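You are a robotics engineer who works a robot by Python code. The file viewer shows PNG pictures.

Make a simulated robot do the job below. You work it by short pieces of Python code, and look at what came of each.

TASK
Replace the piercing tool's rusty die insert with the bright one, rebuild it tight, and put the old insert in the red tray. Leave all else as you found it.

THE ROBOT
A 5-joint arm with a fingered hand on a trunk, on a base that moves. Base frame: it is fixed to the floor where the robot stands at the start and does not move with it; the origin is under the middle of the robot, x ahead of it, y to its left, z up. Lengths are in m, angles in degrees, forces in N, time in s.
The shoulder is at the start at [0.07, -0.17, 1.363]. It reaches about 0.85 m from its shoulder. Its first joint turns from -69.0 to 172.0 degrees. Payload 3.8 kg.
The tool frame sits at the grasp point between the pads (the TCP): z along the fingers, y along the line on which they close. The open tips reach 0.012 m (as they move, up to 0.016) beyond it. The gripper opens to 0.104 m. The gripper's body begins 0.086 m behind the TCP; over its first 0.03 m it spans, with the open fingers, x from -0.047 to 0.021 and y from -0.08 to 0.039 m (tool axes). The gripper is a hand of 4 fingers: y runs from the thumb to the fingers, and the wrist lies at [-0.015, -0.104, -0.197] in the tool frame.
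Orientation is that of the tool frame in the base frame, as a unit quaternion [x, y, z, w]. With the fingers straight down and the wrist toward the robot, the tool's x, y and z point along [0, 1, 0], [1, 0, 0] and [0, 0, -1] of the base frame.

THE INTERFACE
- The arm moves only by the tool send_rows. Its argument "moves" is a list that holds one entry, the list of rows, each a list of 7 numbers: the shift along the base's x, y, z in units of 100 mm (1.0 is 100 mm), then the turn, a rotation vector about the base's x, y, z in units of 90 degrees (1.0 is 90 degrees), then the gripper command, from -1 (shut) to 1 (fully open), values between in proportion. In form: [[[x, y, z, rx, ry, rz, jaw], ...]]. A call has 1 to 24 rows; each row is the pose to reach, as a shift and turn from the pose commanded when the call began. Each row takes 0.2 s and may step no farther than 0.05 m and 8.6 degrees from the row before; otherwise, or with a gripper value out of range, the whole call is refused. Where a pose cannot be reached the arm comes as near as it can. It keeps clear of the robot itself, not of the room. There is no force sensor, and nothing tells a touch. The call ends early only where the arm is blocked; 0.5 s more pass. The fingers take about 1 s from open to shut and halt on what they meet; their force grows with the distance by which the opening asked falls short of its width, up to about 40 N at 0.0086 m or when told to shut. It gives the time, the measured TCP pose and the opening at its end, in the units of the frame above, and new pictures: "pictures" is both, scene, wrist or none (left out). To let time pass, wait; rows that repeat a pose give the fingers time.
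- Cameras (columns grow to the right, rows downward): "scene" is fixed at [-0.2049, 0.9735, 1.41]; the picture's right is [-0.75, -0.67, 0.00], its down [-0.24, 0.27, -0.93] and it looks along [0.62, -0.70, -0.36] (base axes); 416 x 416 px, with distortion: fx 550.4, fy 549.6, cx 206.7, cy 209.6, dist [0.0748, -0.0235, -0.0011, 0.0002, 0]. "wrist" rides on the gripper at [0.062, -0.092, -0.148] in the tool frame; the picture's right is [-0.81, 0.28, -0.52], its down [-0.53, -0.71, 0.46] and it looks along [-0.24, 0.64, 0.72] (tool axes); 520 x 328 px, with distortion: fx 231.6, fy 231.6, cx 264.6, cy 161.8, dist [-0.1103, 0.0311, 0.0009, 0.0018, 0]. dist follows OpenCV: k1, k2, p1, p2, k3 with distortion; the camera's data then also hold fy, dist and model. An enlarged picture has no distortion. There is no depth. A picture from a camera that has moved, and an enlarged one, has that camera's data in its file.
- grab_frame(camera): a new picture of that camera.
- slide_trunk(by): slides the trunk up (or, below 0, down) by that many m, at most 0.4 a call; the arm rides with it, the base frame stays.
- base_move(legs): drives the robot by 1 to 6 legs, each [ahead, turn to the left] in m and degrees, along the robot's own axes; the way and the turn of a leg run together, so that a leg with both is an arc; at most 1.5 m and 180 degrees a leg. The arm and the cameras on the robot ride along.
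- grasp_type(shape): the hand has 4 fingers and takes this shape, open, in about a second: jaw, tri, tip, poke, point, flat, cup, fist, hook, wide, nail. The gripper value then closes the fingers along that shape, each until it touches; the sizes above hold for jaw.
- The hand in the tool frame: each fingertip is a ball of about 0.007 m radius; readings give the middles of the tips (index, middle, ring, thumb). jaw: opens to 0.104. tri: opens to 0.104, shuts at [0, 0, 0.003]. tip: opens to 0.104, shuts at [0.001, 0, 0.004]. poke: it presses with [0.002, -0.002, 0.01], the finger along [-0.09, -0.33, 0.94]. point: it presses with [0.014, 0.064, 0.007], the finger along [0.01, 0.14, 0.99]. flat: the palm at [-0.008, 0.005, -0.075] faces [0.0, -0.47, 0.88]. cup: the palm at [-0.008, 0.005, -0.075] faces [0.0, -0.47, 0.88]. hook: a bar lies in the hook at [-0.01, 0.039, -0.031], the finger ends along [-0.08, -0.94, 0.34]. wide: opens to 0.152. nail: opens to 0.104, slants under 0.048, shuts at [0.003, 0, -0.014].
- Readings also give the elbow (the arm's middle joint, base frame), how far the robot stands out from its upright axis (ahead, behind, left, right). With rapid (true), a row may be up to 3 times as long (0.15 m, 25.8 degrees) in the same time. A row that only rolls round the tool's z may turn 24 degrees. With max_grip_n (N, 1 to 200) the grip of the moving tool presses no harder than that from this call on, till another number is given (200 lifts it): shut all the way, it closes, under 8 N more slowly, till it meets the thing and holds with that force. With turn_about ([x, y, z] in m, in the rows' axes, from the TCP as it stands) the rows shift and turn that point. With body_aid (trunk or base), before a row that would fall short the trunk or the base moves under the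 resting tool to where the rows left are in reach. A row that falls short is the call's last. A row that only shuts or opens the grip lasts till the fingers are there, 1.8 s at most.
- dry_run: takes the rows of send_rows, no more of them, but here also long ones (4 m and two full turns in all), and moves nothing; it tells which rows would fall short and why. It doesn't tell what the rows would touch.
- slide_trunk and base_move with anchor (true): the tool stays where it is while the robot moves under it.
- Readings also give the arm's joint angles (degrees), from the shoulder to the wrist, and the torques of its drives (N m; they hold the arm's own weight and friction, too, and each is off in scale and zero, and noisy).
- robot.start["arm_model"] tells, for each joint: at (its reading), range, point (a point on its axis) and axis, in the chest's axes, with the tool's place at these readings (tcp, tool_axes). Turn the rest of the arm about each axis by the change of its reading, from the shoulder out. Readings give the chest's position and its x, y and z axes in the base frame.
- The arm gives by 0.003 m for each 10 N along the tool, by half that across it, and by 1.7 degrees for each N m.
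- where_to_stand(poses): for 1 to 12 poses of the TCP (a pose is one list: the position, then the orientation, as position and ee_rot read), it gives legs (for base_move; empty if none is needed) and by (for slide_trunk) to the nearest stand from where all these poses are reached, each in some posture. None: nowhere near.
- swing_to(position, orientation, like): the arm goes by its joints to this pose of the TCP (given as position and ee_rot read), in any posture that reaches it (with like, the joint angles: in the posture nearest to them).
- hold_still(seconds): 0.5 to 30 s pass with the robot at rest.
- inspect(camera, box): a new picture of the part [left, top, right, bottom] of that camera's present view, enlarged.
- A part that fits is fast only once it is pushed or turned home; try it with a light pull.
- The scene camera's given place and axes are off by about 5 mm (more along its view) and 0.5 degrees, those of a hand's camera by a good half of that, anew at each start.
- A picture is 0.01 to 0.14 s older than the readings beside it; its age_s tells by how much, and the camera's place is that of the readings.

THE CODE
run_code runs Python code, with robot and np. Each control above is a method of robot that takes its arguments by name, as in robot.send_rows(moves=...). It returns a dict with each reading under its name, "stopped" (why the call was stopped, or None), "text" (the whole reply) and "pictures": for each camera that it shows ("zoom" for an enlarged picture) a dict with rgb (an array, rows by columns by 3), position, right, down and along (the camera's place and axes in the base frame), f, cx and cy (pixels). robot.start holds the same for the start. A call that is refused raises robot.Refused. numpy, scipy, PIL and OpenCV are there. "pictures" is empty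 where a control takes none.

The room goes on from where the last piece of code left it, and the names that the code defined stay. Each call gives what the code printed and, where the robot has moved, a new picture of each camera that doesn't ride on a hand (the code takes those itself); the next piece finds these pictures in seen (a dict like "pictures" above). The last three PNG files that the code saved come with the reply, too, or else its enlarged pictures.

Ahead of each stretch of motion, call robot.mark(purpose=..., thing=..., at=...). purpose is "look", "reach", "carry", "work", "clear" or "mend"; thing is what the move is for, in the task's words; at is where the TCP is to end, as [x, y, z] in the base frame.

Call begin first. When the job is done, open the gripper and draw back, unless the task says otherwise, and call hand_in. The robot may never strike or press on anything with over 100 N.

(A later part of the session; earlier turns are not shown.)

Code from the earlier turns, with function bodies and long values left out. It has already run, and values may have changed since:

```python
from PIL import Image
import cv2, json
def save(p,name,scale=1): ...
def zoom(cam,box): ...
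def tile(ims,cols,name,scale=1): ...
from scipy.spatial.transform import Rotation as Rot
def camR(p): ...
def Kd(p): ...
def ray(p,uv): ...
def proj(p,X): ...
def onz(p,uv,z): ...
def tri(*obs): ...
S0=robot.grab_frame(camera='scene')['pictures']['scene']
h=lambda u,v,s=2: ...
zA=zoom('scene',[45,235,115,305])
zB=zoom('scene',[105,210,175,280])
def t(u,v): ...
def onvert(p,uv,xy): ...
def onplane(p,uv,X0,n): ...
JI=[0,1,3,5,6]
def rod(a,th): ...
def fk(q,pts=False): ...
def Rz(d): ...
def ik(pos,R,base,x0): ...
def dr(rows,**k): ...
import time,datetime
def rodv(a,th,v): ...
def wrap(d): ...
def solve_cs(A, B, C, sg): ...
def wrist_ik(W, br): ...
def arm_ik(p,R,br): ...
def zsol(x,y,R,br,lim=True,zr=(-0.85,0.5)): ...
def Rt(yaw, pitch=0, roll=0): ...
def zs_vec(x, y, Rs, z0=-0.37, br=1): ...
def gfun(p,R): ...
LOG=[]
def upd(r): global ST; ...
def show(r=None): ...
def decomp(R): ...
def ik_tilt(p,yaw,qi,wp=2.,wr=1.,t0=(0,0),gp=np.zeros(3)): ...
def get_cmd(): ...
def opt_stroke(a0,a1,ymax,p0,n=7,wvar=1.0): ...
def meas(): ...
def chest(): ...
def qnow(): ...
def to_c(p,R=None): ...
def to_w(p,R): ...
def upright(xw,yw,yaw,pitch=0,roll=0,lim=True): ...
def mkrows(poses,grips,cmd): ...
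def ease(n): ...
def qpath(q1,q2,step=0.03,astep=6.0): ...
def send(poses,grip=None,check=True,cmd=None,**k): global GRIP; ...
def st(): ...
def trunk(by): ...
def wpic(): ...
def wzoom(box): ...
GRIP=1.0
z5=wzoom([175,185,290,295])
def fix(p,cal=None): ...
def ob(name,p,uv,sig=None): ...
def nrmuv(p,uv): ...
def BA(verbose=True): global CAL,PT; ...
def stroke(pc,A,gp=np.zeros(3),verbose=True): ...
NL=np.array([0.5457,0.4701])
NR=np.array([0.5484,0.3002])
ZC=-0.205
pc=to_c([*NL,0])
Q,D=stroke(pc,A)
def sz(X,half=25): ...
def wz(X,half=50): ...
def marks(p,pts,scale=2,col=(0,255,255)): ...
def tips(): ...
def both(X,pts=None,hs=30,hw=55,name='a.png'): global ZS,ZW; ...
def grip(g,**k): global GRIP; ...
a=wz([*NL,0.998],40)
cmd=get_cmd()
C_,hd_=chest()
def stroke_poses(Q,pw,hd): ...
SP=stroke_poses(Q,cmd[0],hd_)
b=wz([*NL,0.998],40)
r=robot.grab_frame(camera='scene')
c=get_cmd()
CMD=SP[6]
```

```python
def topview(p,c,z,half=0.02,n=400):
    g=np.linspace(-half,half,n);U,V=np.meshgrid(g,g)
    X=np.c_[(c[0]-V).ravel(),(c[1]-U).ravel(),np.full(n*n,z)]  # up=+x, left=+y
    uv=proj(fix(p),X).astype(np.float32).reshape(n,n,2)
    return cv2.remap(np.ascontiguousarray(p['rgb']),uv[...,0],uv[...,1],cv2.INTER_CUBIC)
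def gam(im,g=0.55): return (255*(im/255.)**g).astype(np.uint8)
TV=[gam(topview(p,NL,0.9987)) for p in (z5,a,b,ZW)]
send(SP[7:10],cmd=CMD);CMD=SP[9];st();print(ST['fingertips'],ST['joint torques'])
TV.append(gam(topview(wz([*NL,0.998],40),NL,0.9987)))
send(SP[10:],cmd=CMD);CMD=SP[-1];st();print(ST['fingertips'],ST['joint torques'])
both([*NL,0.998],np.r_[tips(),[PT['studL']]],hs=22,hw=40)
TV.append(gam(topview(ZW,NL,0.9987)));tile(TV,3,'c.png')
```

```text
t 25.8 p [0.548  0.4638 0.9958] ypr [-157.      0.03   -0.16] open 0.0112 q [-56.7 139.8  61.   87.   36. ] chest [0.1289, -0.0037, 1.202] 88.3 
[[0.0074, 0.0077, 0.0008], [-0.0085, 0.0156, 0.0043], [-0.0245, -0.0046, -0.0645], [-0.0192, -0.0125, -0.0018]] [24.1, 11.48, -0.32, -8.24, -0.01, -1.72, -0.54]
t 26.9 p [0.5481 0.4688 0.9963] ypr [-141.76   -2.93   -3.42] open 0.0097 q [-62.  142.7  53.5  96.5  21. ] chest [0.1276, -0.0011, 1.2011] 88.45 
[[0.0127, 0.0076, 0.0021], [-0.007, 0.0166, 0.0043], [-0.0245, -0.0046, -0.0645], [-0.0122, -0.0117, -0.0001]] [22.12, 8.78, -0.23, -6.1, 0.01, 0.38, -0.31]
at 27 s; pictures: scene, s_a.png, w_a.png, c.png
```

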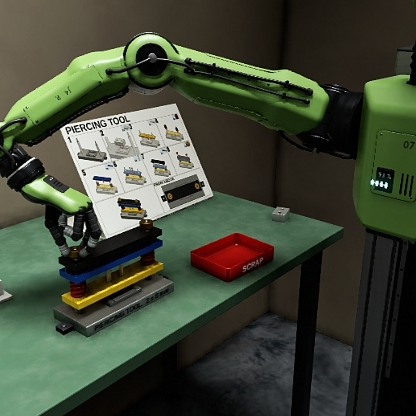

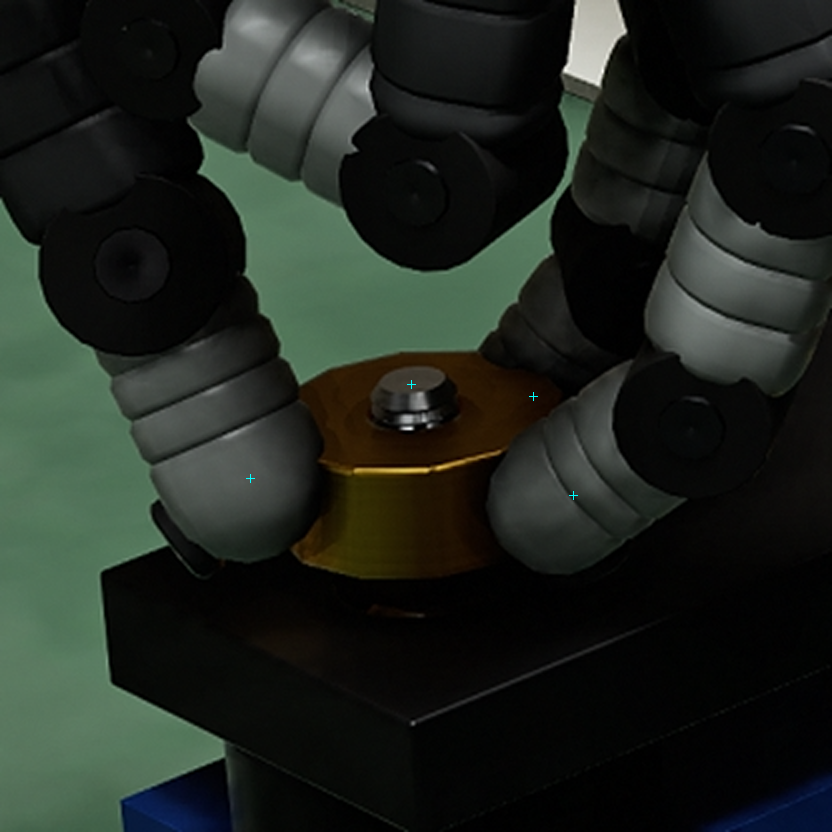

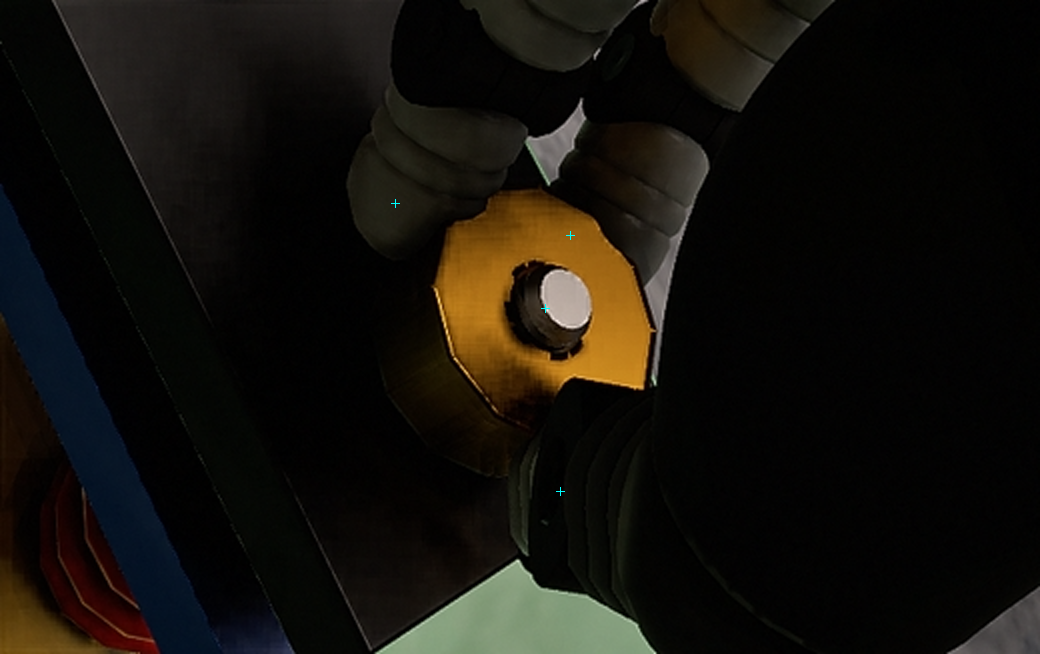

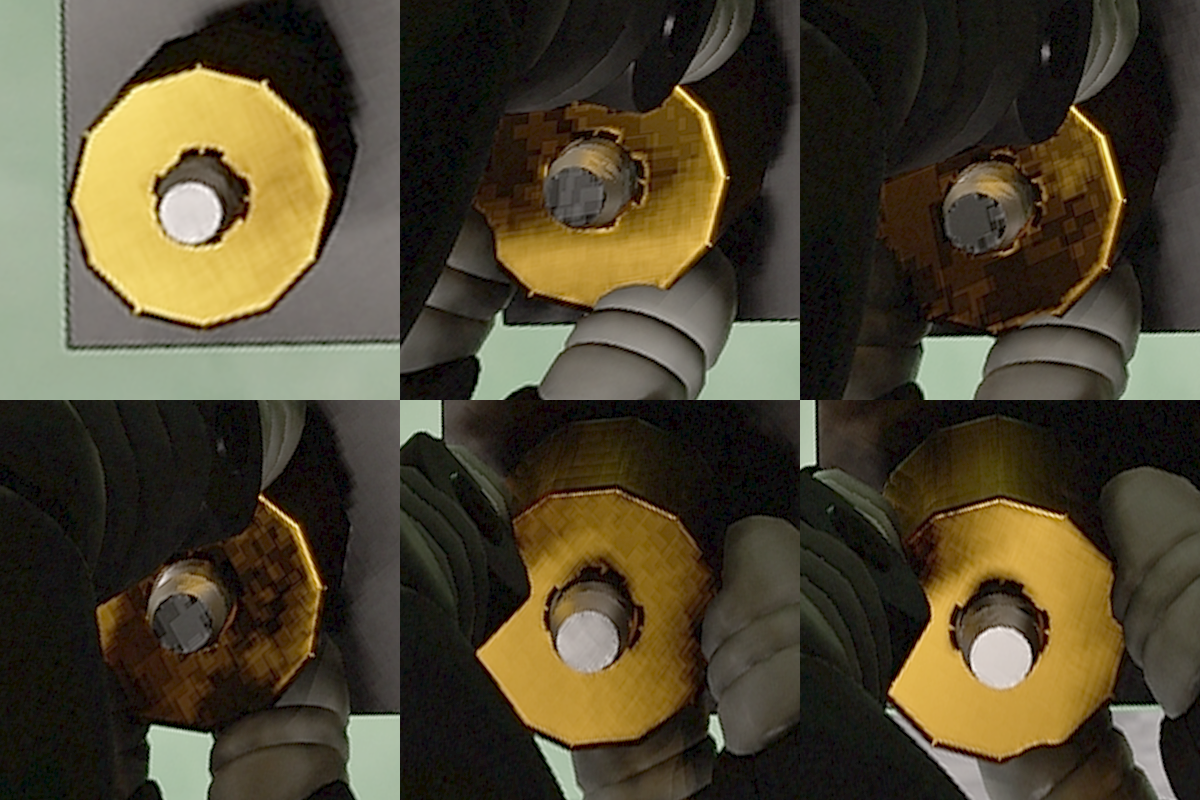

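```python
def nutbox(xy):
    uv=proj(fix(S0),[*xy,1.0]);return [int(round(v)) for v in (uv[0]-20,uv[1]-20,uv[0]+20,uv[1]+20)]
NB=nutbox(NL);N0=zoom('scene',NB)
A=np.linspace(70,130,9);Q,D=stroke(pc,A)
SP=stroke_poses(Q,[*NL,CMD[0][2]],hd_)
GO=-0.2
def cycle(SP,ccw=True,force=10,first_open=True):
    global CMD
    P=SP if ccw else SP[::-1]
    poses=[CMD]+P[::-1][1:]+[P[0]]+P[1:]
    grips=[GO]*len(P)+[-1]*len(P)
    if not first_open: poses=poses[1:];grips=grips[1:]
    r=send(poses,grip=grips,cmd=CMD,max_grip_n=force)
    if r is not None: CMD=P[-1]
    return r
ims=[N0['rgb']]
for k in range(2):
    cycle(SP);st();print(ST['fingertips'],ST['joint torques'])
    ims.append(zoom('scene',NB)['rgb'])
tile([gam(i,0.7) for i in ims],3,'a.png',1.5)
Image.fromarray(marks(wz([*NL,0.998],40),tips())).save('b.png')
```

```text
[ 0.4805 -0.4065 -0.205 ] 70:(-0.9,3.5) 78:(-0.4,1.1) 85:(0.3,-0.7) 92:(1.0,-1.6) 100:(1.5,-1.5) 108:(1.4,-0.6) 115:(0.4,0.0) 122:(-1.3,-0.7) 130:(-3.1,-3.4) q1min -62.0
t 33.0 p [0.5448 0.4721 0.997 ] ypr [-141.66   -2.62   -3.57] open 0.0186 q [-62.1 142.9  53.2  96.4  20.8] chest [0.1266, -0.0001, 1.2001] 88.42 
[[0.0087, 0.0172, 0.0037], [-0.0096, 0.0175, 0.0048], [-0.0255, -0.0041, -0.0657], [-0.0005, -0.0173, 0.0029]] [20.48, 4.85, -0.49, -7.07, 0.02, 0.96, 0.14]
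t 39.2 p [0.5463 0.4706 0.9974] ypr [-141.77   -2.62   -3.57] open 0.0205 q [-61.8 142.7  53.6  96.2  20.9] chest [0.1266, 0.0001, 1.2001] 88.42 
[[0.0087, 0.0177, 0.0046], [-0.0082, 0.0162, 0.0038], [-0.0255, -0.0041, -0.0657], [-0.0001, -0.0171, 0.0017]] [20.99, 4.62, -0.21, -7.15, 0.04, 0.95, 0.11]
at 39 s; pictures: scene, a.png, b.png
```

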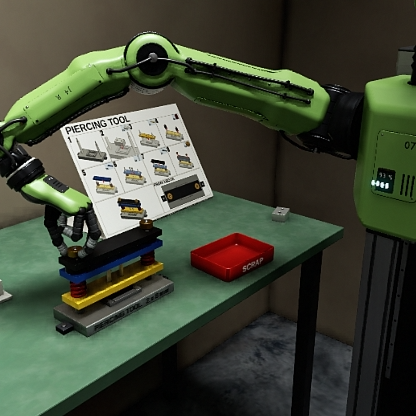

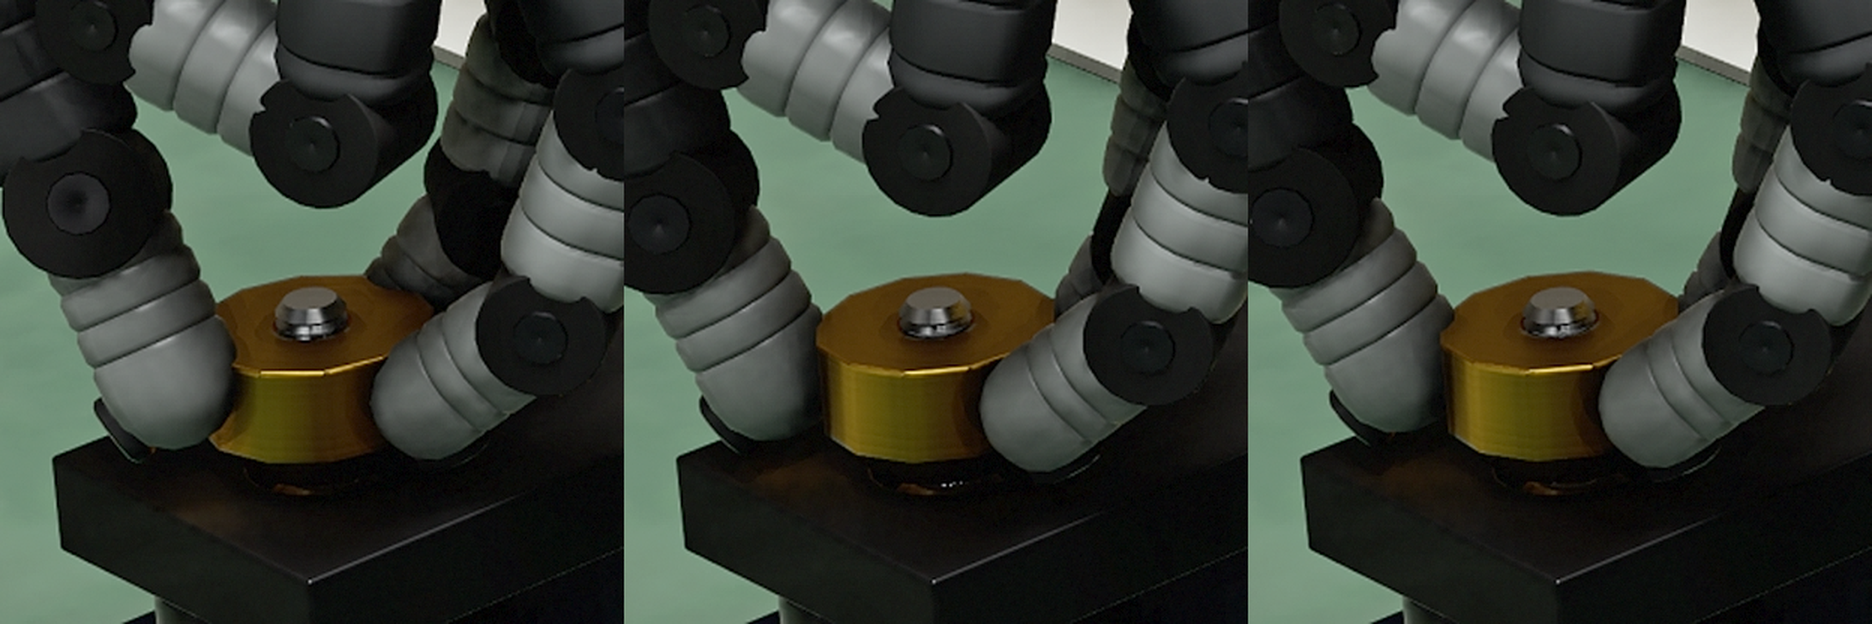

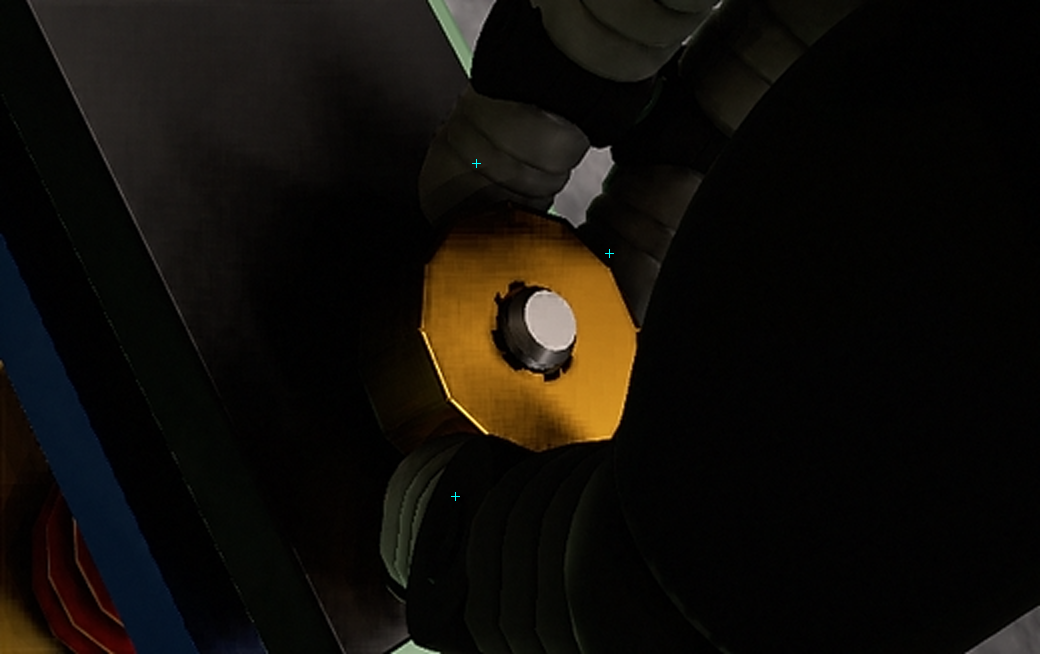

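```python
def nut_edges(im,c0=165,c1=185):
    x=im[:,c0:c1].astype(float).mean(1)
    m=(x[:,0]-x[:,2])*(x[:,0]>x[:,1]*1.0)
    m=m>12
    idx=np.where(m[100:340])[0]+100
    # longest run
    runs=np.split(idx,np.where(np.diff(idx)>3)[0]+1);r_=max(runs,key=len)
    return r_[0],r_[-1]
for i in ims: print(nut_edges(i))
def stroke_set(xy,z0,rise,A=np.linspace(70,130,9)):
    C,hd=chest();pc=to_c([*xy,0]);out=[];q=None
    for k,a in enumerate(A):
        z=z0+rise*k/(len(A)-1);pc[2]=z-CH_Z
        if q is None: q=Q[0]
        q,d,e=ik_tilt(pc,a,q);out.append((np.array([*xy,z]),Rz(hd)@fk(q)[1]))
    return out
CH_Z=CMD[0][2]-ZC
zn=CMD[0][2]+0.0005
t0_=time.time()
for k in range(4):
    SP=stroke_set(NL,zn,0.0015);cycle(SP);st();zn+=0.0002
    ims.append(zoom('scene',NB)['rgb']);print(nut_edges(ims[-1]))
print(time.time()-t0_)
tile([gam(i,0.7) for i in ims[-3:]],3,'a.png',1.5)
```

```text
(np.int64(190), np.int64(307))
(np.int64(190), np.int64(306))
(np.int64(189), np.int64(305))
DRY would fall short: row 5, 6 (row 5: the arm can't take that pose from this posture; short by 0.002 m and 4.0 degrees; no clear posture reaches the last pose from here; with body_aid the robot looks for a place from which the rows are in reach)
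fingertips at the last pose, as now bent (base frame): [[0.538, 0.452, 0.996], [0.527, 0.467, 0.997], [0.538, 0.491, 1.067], [0.558, 0.481, 0.997]]
t 39.2 p [0.5463 0.4706 0.9974] ypr [-141.77   -2.62   -3.57] open 0.0205 q [-61.8 142.7  53.6  96.2  20.9] chest [0.1266, 0.0001, 1.2001] 88.42 
(np.int64(189), np.int64(305))
DRY would fall short: row 5, 6 (row 5: the arm can't take that pose from this posture; short by 0.002 m and 4.0 degrees; no clear posture reaches the last pose from here; with body_aid the robot looks for a place from which the rows are in reach)
fingertips at the last pose, as now bent (base frame): [[0.538, 0.452, 0.996], [0.527, 0.467, 0.997], [0.538, 0.491, 1.067], [0.558, 0.481, 0.997]]
t 39.2 p [0.5463 0.4706 0.9974] ypr [-141.77   -2.62   -3.57] open 0.0205 q [-61.8 142.7  53.6  96.2  20.9] chest [0.1266, 0.0001, 1.2001] 88.42 
(np.int64(189), np.int64(305))
DRY would fall short: row 5, 6 (row 5: the arm can't take that pose from this posture; short by 0.002 m and 4.0 degrees; no clear posture reaches the last pose from here; with body_aid the robot looks for a place from which the rows are in reach)
fingertips at the last pose, as now bent (base frame): [[0.538, 0.452, 0.996], [0.527, 0.467, 0.997], [0.538, 0.491, 1.067], [0.558, 0.481, 0.997]]
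t 39.2 p [0.5463 0.4706 0.9974] ypr [-141.77   -2.62   -3.57] open 0.0205 q [-61.8 142.7  53.6  96.2  20.9] chest [0.1266, 0.0001, 1.2001] 88.42 
(np.int64(189), np.int64(305))
DRY would fall short: row 5, 6 (row 5: the arm can't take that pose from this posture; short by 0.002 m and 4.0 degrees; no clear posture reaches the last pose from here; with body_aid the robot looks for a place from which the rows are in reach)
fingertips at the last pose, as now bent (base frame): [[0.538, 0.452, 0.996], [0.527, 0.467, 0.997], [0.538, 0.491, 1.067], [0.558, 0.481, 0.998]]
t 39.2 p [0.5463 0.4706 0.9974] ypr [-141.77   -2.62   -3.57] open 0.0205 q [-61.8 142.7  53.6  96.2  20.9] chest [0.1266, 0.0001, 1.2001] 88.42 
(np.int64(189), np.int64(305))
5.662435531616211
at 39 s; pictures: scene, a.png
```

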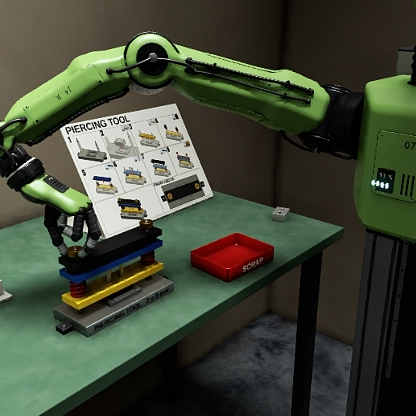

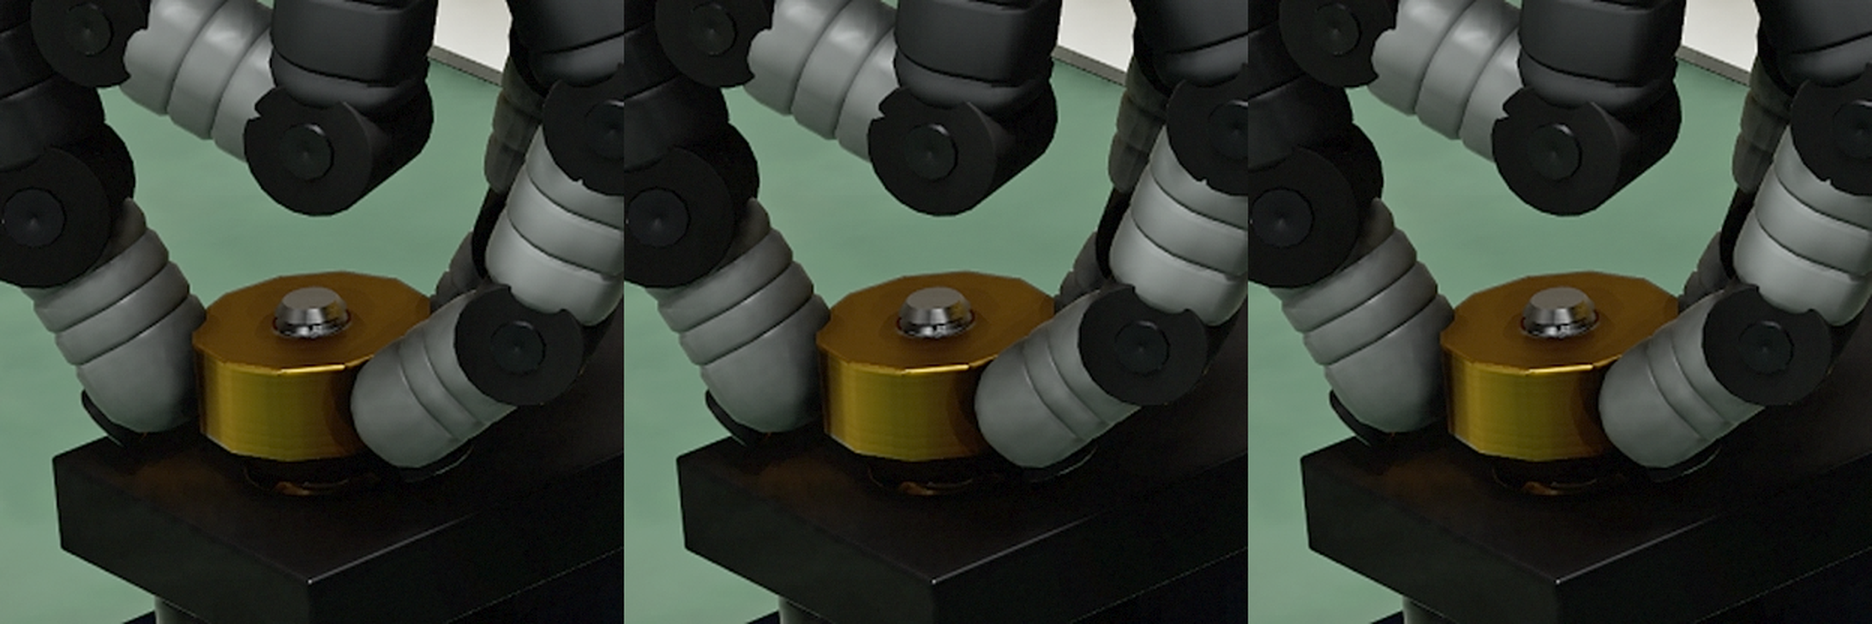

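```python
for l in LOG[2:]:
    q=np.array(l['joint angles'])[JI];hd=np.degrees(np.arctan2(l['chest axes'][0][1],l['chest axes'][0][0]))
    P,R=fk(q);Rm=Rot.from_quat(l['ee_rot']).as_matrix()
    print(l['time'],np.array(l['chest position']),np.array(l['position'])-Rz(hd)@P-l['chest position'],np.degrees(Rot.from_matrix(Rm@(Rz(hd)@R).T).as_rotvec()).round(2),l['trunk travel left (down, up)'],np.array(l['chest axes'][2]))
c=get_cmd();print(c[0],decomp(c[1]));print(CMD[0],decomp(CMD[1]))
def reach(poses,cmd=None):
    d=robot.dry_run(moves=[mkrows(poses,[GRIP]*len(poses),cmd or CMD)]);return d['text'].split('\n')[0][:150]
for dz in (-0.006,-0.004,-0.002,0,0.002,0.004):
    CH_Z=1.201+dz;SP=stroke_set(NL,0.9985,0.0015);print(dz,reach(SP[::-1]+SP))
```

```text
7.8 [0.1272 0.0012 1.4337] [-0.0005 -0.0007 -0.0017] [-0.02  0.18  0.04] [-0.886, 0.054] [0.0001 0.001  1.    ]
11.5 [0.1271 0.     1.4355] [-0.0008  0.0002  0.0001] [0.1  0.   0.12] [-0.886, 0.054] [ 0.0004 -0.0002  1.    ]
12.4 [0.1269 0.0002 1.4355] [-0.0009  0.0003 -0.0002] [ 0.01 -0.08  0.12] [-0.886, 0.054] [0.0003 0.0001 1.    ]
15.5 [0.1261 0.001  1.2242] [ 0.0011 -0.0008  0.0009] [ 0.02 -0.01  0.05] [-0.676, 0.264] [ 0.0001 -0.0001  1.    ]
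19.7 [0.1261 0.0012 1.2242] [ 0.0021 -0.0009  0.0004] [-0.02 -0.02 -0.07] [-0.676, 0.264] [0.0001 0.0001 1.    ]
20.6 [0.1268 0.0002 1.202 ] [ 0.0011 -0.0007 -0.    ] [-0.08 -0.07  0.07] [-0.653, 0.287] [ 0.     -0.0001  1.    ]
22.6 [ 0.1282 -0.0003  1.2024] [ 0.0007  0.0003 -0.0007] [-0.01  0.11  0.02] [-0.653, 0.287] [0.0012 0.     1.    ]
23.6 [ 0.1285 -0.0006  1.2016] [ 0.0001  0.0015 -0.0007] [-0.05  0.14  0.09] [-0.653, 0.287] [0.0011 0.0006 1.    ]
24.8 [0.1285 0.0019 1.202 ] [-0.0002 -0.     -0.0014] [-0.06  0.01 -0.03] [-0.653, 0.287] [0.0007 0.0014 1.    ]
25.8 [ 0.1289 -0.0037  1.202 ] [ 0.0001  0.0015 -0.0001] [0.12 0.02 0.06] [-0.653, 0.287] [ 0.0021 -0.0023  1.    ]
26.9 [ 0.1276 -0.0011  1.2011] [0.0022 0.0008 0.0002] [0.07 0.01 0.18] [-0.653, 0.287] [ 0.0018 -0.001   1.    ]
33.0 [ 0.1266 -0.0001  1.2001] [-0.0007  0.0013  0.0017] [0.07 0.11 0.08] [-0.653, 0.287] [-0.0002  0.0005  1.    ]
39.2 [0.1266 0.0001 1.2001] [0.001  0.0003 0.0017] [-0.03 -0.06  0.18] [-0.653, 0.287] [-0.0001  0.0006  1.    ]
[0.5458 0.4705 0.9976] (np.float64(-140.45626643951297), np.float64(-2.5224448060634463), np.float64(-4.375425215581809))
[0.5457 0.4701 0.998 ] (np.float64(-141.6025126183553), np.float64(-3.054714912256556), np.float64(-3.36912594113659))
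-0.006 every row is in reach
-0.004 every row is in reach
-0.002 every row is in reach
0 every row is in reach
0.002 would fall short: row 5, 6 (row 5: the arm can't take that pose from this posture; short by 0.002 m and 4.0 degrees; no clear posture reaches the last
0.004 would fall short: row 5, 6, 7, 13 (row 5: the arm can't take that pose from this posture; short by 0.003 m and 4.0 degrees; no clear posture reaches t
at 39 s; pictures: scene
```

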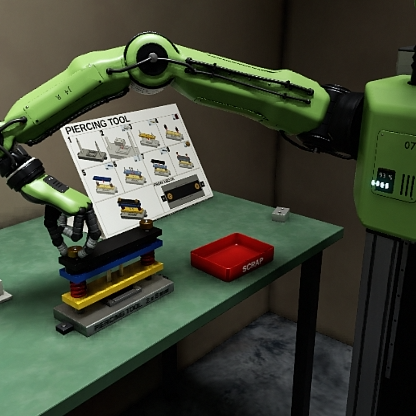

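```python
CH_Z=1.199;zn=0.9987;t0_=time.time();NS=3
for k in range(4):
    SP=stroke_set(NL,zn,0.0015)
    if cycle(SP) is None: break
    st();zn+=0.0002;NS+=1
    ims.append(zoom('scene',NB)['rgb']);print(NS,nut_edges(ims[-1]))
    if nut_edges(ims[-1])[1]<nut_edges(ims[-2])[1]-4: break
print(time.time()-t0_)
tile([gam(i,0.7) for i in ims[-3:]],3,'a.png',1.5)
```

```text
t 45.8 p [0.5461 0.4708 0.9984] ypr [-141.76   -2.78   -3.62] open 0.0163 q [-61.9 142.8  53.3  96.6  20.7] chest [0.1271, 0.0001, 1.2017] 88.42 
4 (np.int64(187), np.int64(303))
t 52.0 p [0.5456 0.4713 0.9982] ypr [-141.76   -2.88   -3.31] open 0.0192 q [-61.7 142.9  53.6  96.5  21. ] chest [0.1263, -0.0002, 1.2014] 88.42 
5 (np.int64(186), np.int64(303))
t 58.2 p [0.546  0.4713 0.9983] ypr [-141.66   -2.72   -3.52] open 0.0191 q [-62.  142.9  53.2  96.7  20.7] chest [0.1258, -0.0007, 1.2015] 88.42 
6 (np.int64(185), np.int64(302))
DRY would fall short: row 5, 6 (row 5: the arm can't take that pose from this posture; short by 0.002 m and 4.0 degrees; no clear posture reaches the last pose from here; with body_aid the robot looks for a place from which the rows are in reach)
fingertips at the last pose, as now bent (base frame): [[0.538, 0.452, 0.997], [0.528, 0.466, 0.998], [0.539, 0.491, 1.067], [0.56, 0.481, 0.998]]
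15.255004167556763
at 58 s; pictures: scene, a.png
```

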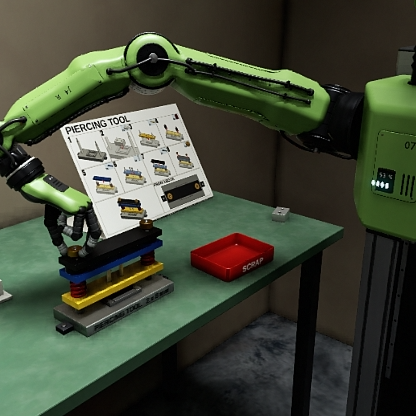

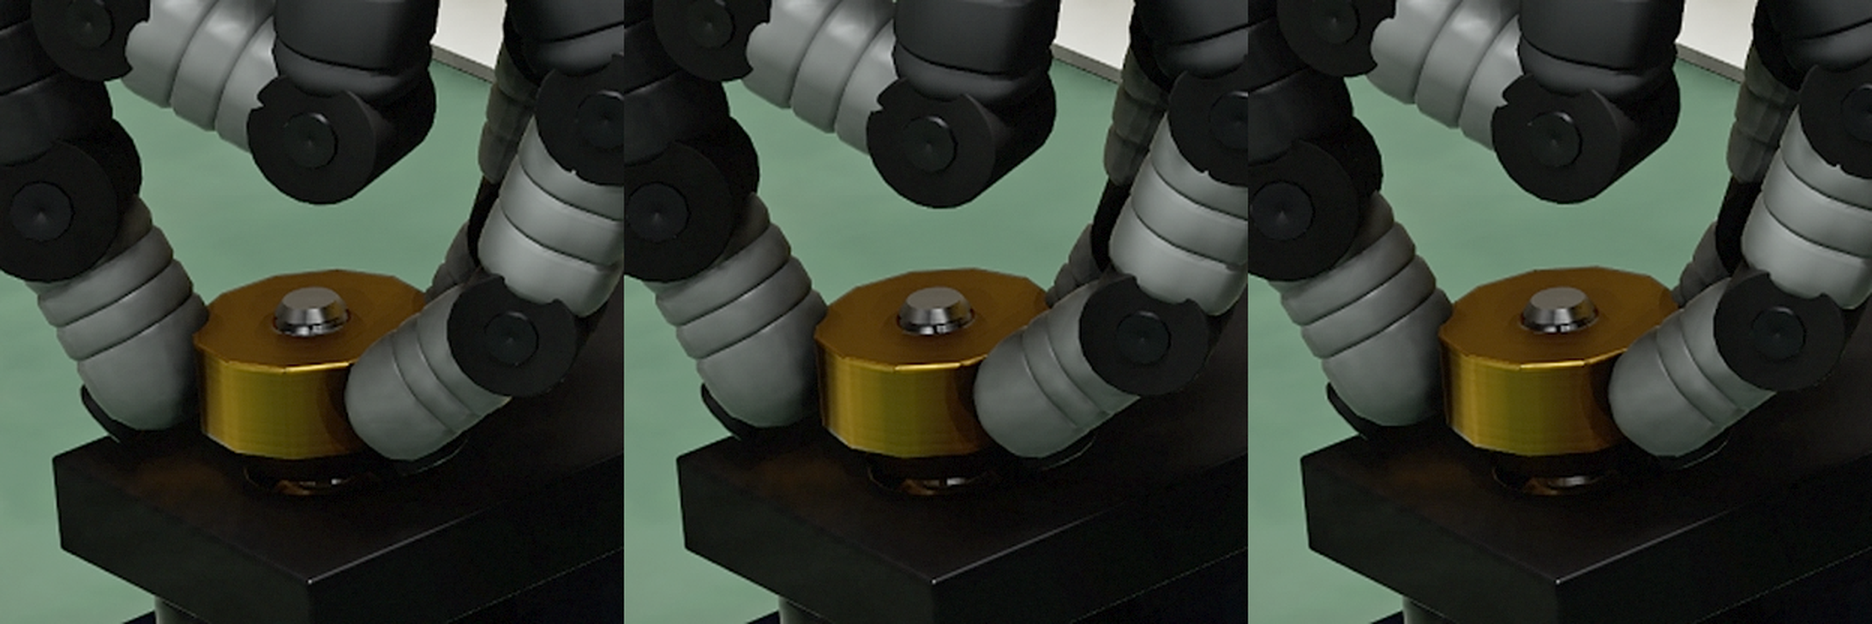

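```python
CHP=np.array([0.1275,0.0003,1.2005]);CHH=88.42
def chest(): return CHP.copy(),CHH
def trunk(by):
    global CHP,CMD
    r=upd(robot.slide_trunk(by=float(by)));CHP=CHP+[0,0,by];CMD=(CMD[0]+[0,0,by],CMD[1])
    if r['stopped']: print('!!',r['text'])
    return r
c=get_cmd();print(c[0],decomp(c[1]));print(CMD[0],decomp(CMD[1]))
for dz in (-0.012,-0.009,-0.006,-0.003,0,0.003):
    CH_Z=CHP[2]+dz;SP=stroke_set(NL,zn,0.0015);print(dz,reach(SP[::-1]+SP))
```

```text
[0.5457 0.4697 1.0002] (np.float64(-140.926958622564), np.float64(-2.8811873810042408), np.float64(-3.442065744847794))
[0.5457 0.4701 1.0006] (np.float64(-141.58534717213777), np.float64(-3.079352611162672), np.float64(-3.3833965395193846))
-0.012 every row is in reach
-0.009 every row is in reach
-0.006 every row is in reach
-0.003 every row is in reach
0 every row is in reach
0.003 would fall short: row 5, 6 (row 5: the arm can't take that pose from this posture; short by 0.002 m and 4.0 degrees; no clear posture reaches the last
at 58 s; pictures: scene
```

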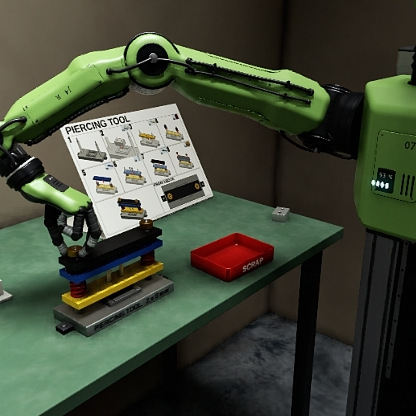

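```python
CH_Z=CHP[2]-0.004
for k in range(8):
    SP=stroke_set(NL,zn,0.002)
    if cycle(SP) is None: break
    zn+=0.0002;NS+=1
    ims.append(zoom('scene',NB)['rgb']);print(NS,nut_edges(ims[-1]),ST['position'],ST['opening'])
    if nut_edges(ims[-1])[1]<nut_edges(ims[-2])[1]-4: break
tile([gam(i,0.7) for i in ims[-3:]],3,'a.png',1.5)
```

```text
7 (np.int64(184), np.int64(301)) [0.5467, 0.4714, 0.9984] 0.0192
8 (np.int64(183), np.int64(300)) [0.545, 0.471, 1.0004] 0.0179
9 (np.int64(182), np.int64(299)) [0.5461, 0.4716, 0.9992] 0.0179
10 (np.int64(180), np.int64(298)) [0.5457, 0.4718, 1.0009] 0.0213
11 (np.int64(179), np.int64(296)) [0.5459, 0.471, 1.0] 0.0207
12 (np.int64(178), np.int64(295)) [0.5453, 0.471, 0.9998] 0.0205
13 (np.int64(178), np.int64(294)) [0.5453, 0.4714, 1.0003] 0.0192
14 (np.int64(177), np.int64(296)) [0.5449, 0.4707, 0.9998] 0.0176
at 109 s; pictures: scene, a.png
```

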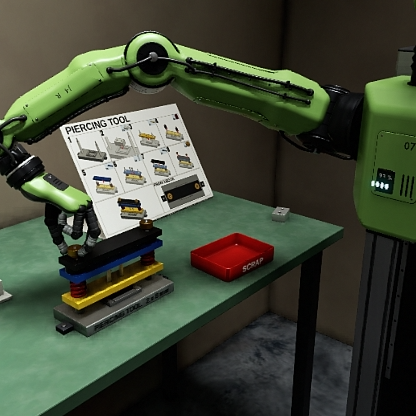

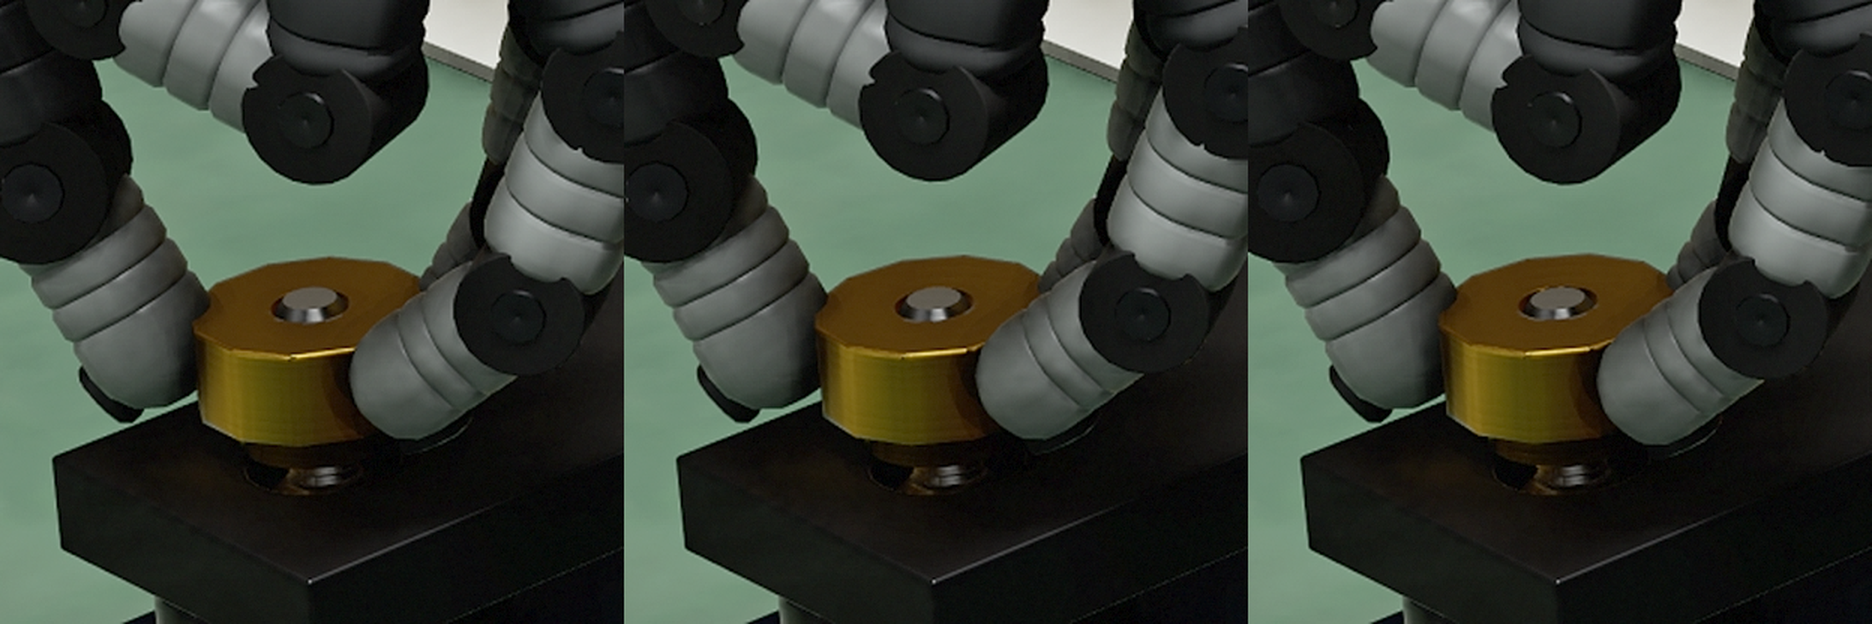

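```python
def nut_top(im_pic,xy):
    # height from the bright front top edge is done by eye elsewhere; use the back silhouette offset
    return None
def plan_q(pw,yaw_c,gp=np.zeros(3),q=None,dz=-0.004,t0=(0,0)):
    pc=to_c(pw);pc[2]-=dz
    q,d,e=ik_tilt(pc,yaw_c,qnow() if q is None else q,gp=gp,t0=t0)
    R=Rz(CHH)@fk(q)[1]
    if e>5e-4: print('plan_q err',e,d)
    return (np.array(pw)-R@gp,R),q
def go(poses,grip=None,**k):
    global CMD
    r=send(poses,grip=grip,cmd=CMD,**k)
    if r is not None: CMD=poses[-1]
    return r
ZN=0.9987+0.0029  # nut top now
robot.mark(purpose='work',thing='spin left brass nut off with a fingertip',at=[NL[0],NL[1]+0.009,ZN+0.009])
grip(GO);trunk(0.03)
GP=np.array([0.002,-0.002,0.003])
cur=CMD[0]+CMD[1]@GP;tgt=np.array([NL[0],NL[1]+0.009,cur[2]]);poses=[];q=qnow()
for s in ease(6):
    P,q=plan_q(cur+(tgt-cur)*s,130+(92-130)*s,GP,q);poses.append(P)
go(poses);upd(robot.grasp_type(shape='poke'));GRIP=1.0;st();print(ST['fingertips'])
both([*NL,1.015],np.r_[tips(),[[*NL,ZN]]],hs=30,hw=55)
```

```text
t 114.3 p [0.5453 0.4825 1.0329] ypr [-179.69    2.85   -3.96] open 0.0 q [-46.8 133.7  72.1  69.   54.2] chest [0.1262, -0.0003, 1.2316] 88.42 
[[0.0022, 0.0042, 0.0041], [-0.0088, -0.0039, -0.0448], [-0.0263, -0.0076, -0.0523], [0.0088, -0.0001, -0.0402]]
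at 114 s; pictures: scene, s_a.png, w_a.png
```

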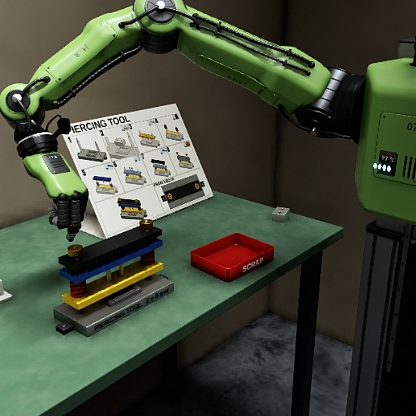

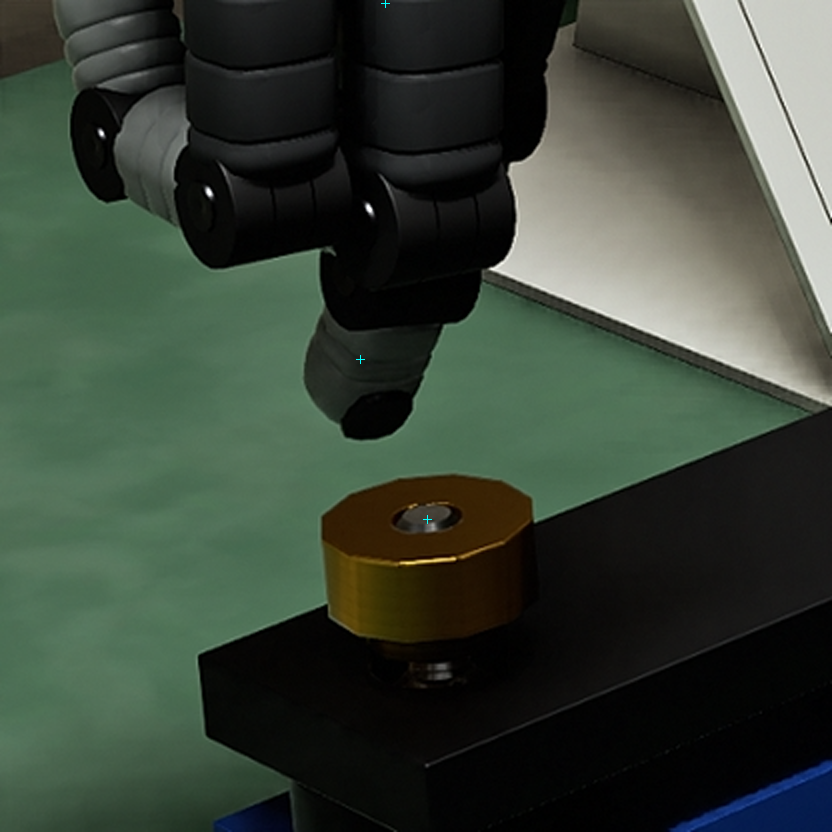

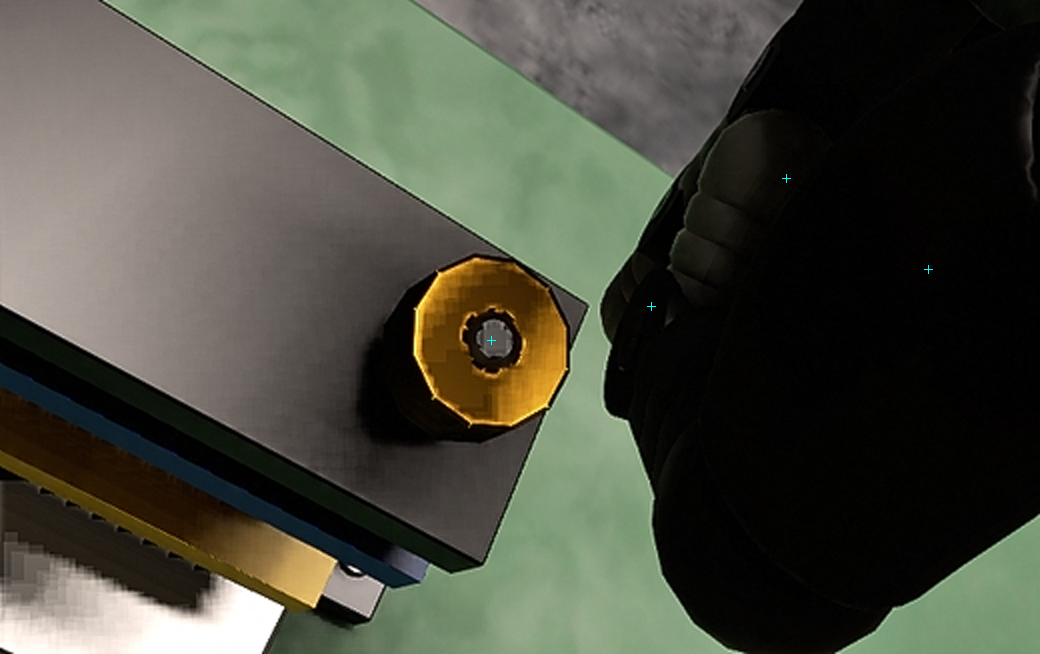

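```python
GP=np.array([0.0022,0.003,0.005]);RO=0.009;YC=82
cur=CMD[0]+CMD[1]@GP;tgt=np.array([NL[0],NL[1]+RO,cur[2]]);poses=[];q=qnow()
for s in ease(2):
    P,q=plan_q(cur+(tgt-cur)*s,92+(YC-92)*s,GP,q);poses.append(P)
go(poses);st();tq0=np.array(ST['joint torques'])
trunk(ZN+0.007-0.0015-tgt[2]);st();print(CMD[0],ST['fingertips'][0],np.array(ST['joint torques'])-tq0)
both([*NL,1.005],np.r_[tips(),[[*NL,ZN]]],hs=20,hw=40)
```

```text
t 115.3 p [0.5491 0.4816 1.0314] ypr [169.89   1.71  -2.76] open 0.0 q [-44.9 130.9  73.7  64.9  62.8] chest [0.126, -0.0, 1.2316] 88.42 
t 116.2 p [0.5494 0.4821 1.0125] ypr [169.89   1.62  -2.83] open 0.0 q [-44.9 130.9  73.7  64.9  62.8] chest [0.1266, -0.0001, 1.2132] 88.42 
[0.5489 0.4806 1.0122] [0.0031, -0.0011, 0.0027] [-2.02 -0.22  0.24 -0.49  0.05 -0.33 -0.07]
at 116 s; pictures: scene, s_a.png, w_a.png
```

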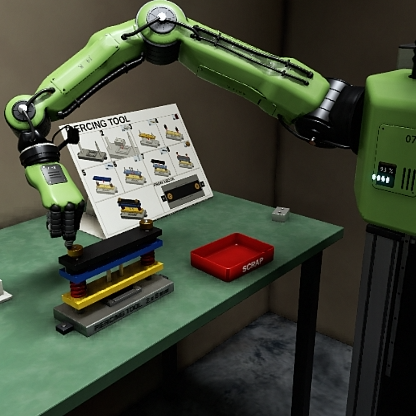

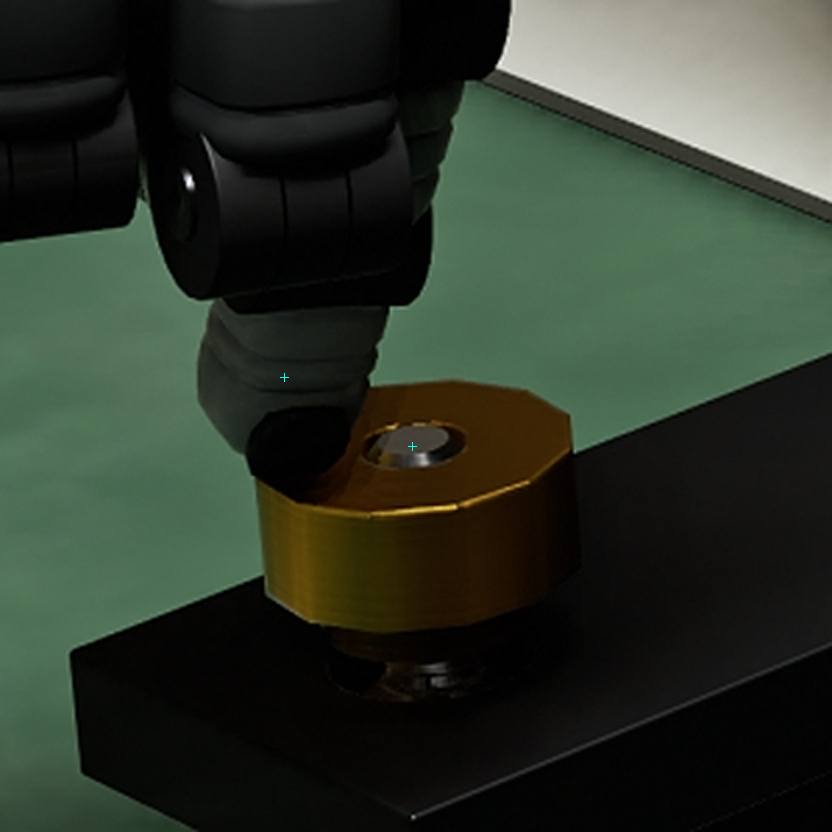

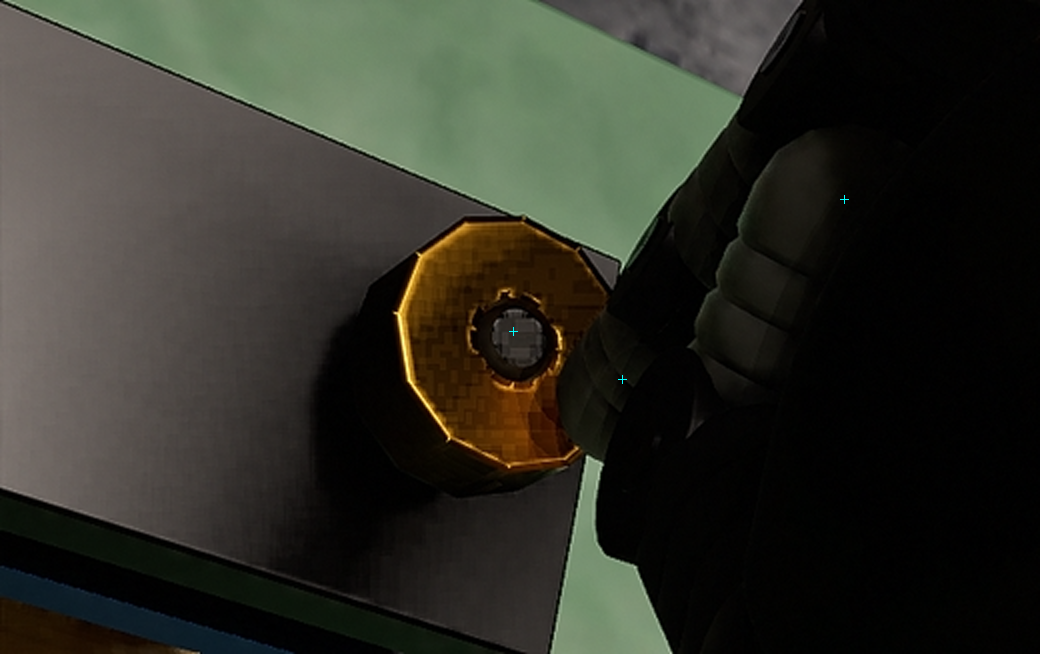

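```python
GP=np.array([0.0028,-0.0015,0.004])
def orbit(xy,z0,turns,n=12,sign=1,rise=0.00125,ph0=90,r=RO):
    poses=[];q=qnow()
    for k in range(1,int(round(turns*n))+1):
        a=np.radians(ph0+sign*360*k/n)
        P,q=plan_q([xy[0]+r*np.cos(a),xy[1]+r*np.sin(a),z0+sign*rise*k/n],YC,GP,q);poses.append(P)
    return poses
def nut_z(xy,zg,pic=None):
    # height of the nut's lower edge from the brass side, in the scene zoom
    uv=proj(fix(S0),[*xy,zg-0.004]);box=[int(round(v)) for v in (uv[0]-20,uv[1]-20,uv[0]+20,uv[1]+20)]
    p=pic or zoom('scene',box);f=fix(p)
    d=f['position'][:2]-np.array(xy);d/=np.linalg.norm(d);zz=np.arange(zg-0.02,zg+0.008,0.0001);prof=[]
    for ang in np.radians(np.arange(-30,1,2.)):
        e=np.array([d[0]*np.cos(ang)-d[1]*np.sin(ang),d[0]*np.sin(ang)+d[1]*np.cos(ang)])*0.0133
        uvs=proj(f,np.c_[np.full_like(zz,xy[0]+e[0]),np.full_like(zz,xy[1]+e[1]),zz]).astype(np.float32)
        prof.append(cv2.remap(np.ascontiguousarray(p['rgb']),uvs[None,:,0],uvs[None,:,1],cv2.INTER_LINEAR)[0].astype(float))
    pr=np.mean(prof,0);y=pr[:,0]+pr[:,1]-2*pr[:,2]
    k=np.r_[-np.ones(6),np.ones(6)];gq=np.correlate(y,k,'same')
    m=(zz<zg-0.005)&(zz>zg-0.018);return zz[m][np.argmax(gq[m])]+0.0105,p
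print(nut_z(NL,ZN)[0],nut_z(NL,0.9987,zA)[0],nut_z(NR,0.9987,zB)[0])
zb=(CMD[0]+CMD[1]@GP)[2];print(zb)
zb-=0.001
go(orbit(NL,zb,2,rise=0.0006));st();print(CMD[0],ST['fingertips'][0],np.array(ST['joint torques'])-tq0)
print(nut_z(NL,ZN+0.001)[0])
both([*NL,1.005],np.r_[tips(),[[*NL,ZN]]],hs=20,hw=40)
```

```text
1.001399999999999 0.9986999999999989 0.998199999999999
1.008152194253345
t 121.4 p [0.5438 0.4849 1.0111] ypr [170.29   1.85  -3.08] open 0.0 q [-44.4 131.2  74.8  64.   62.9] chest [0.1255, 0.0013, 1.2117] 88.42 
[0.5446 0.4819 1.0125] [0.0018, 0.0002, 0.004] [-1.51 -1.53 -0.16  0.31  0.06  1.07  0.23]
1.001299999999999
at 121 s; pictures: scene, s_a.png, w_a.png
```

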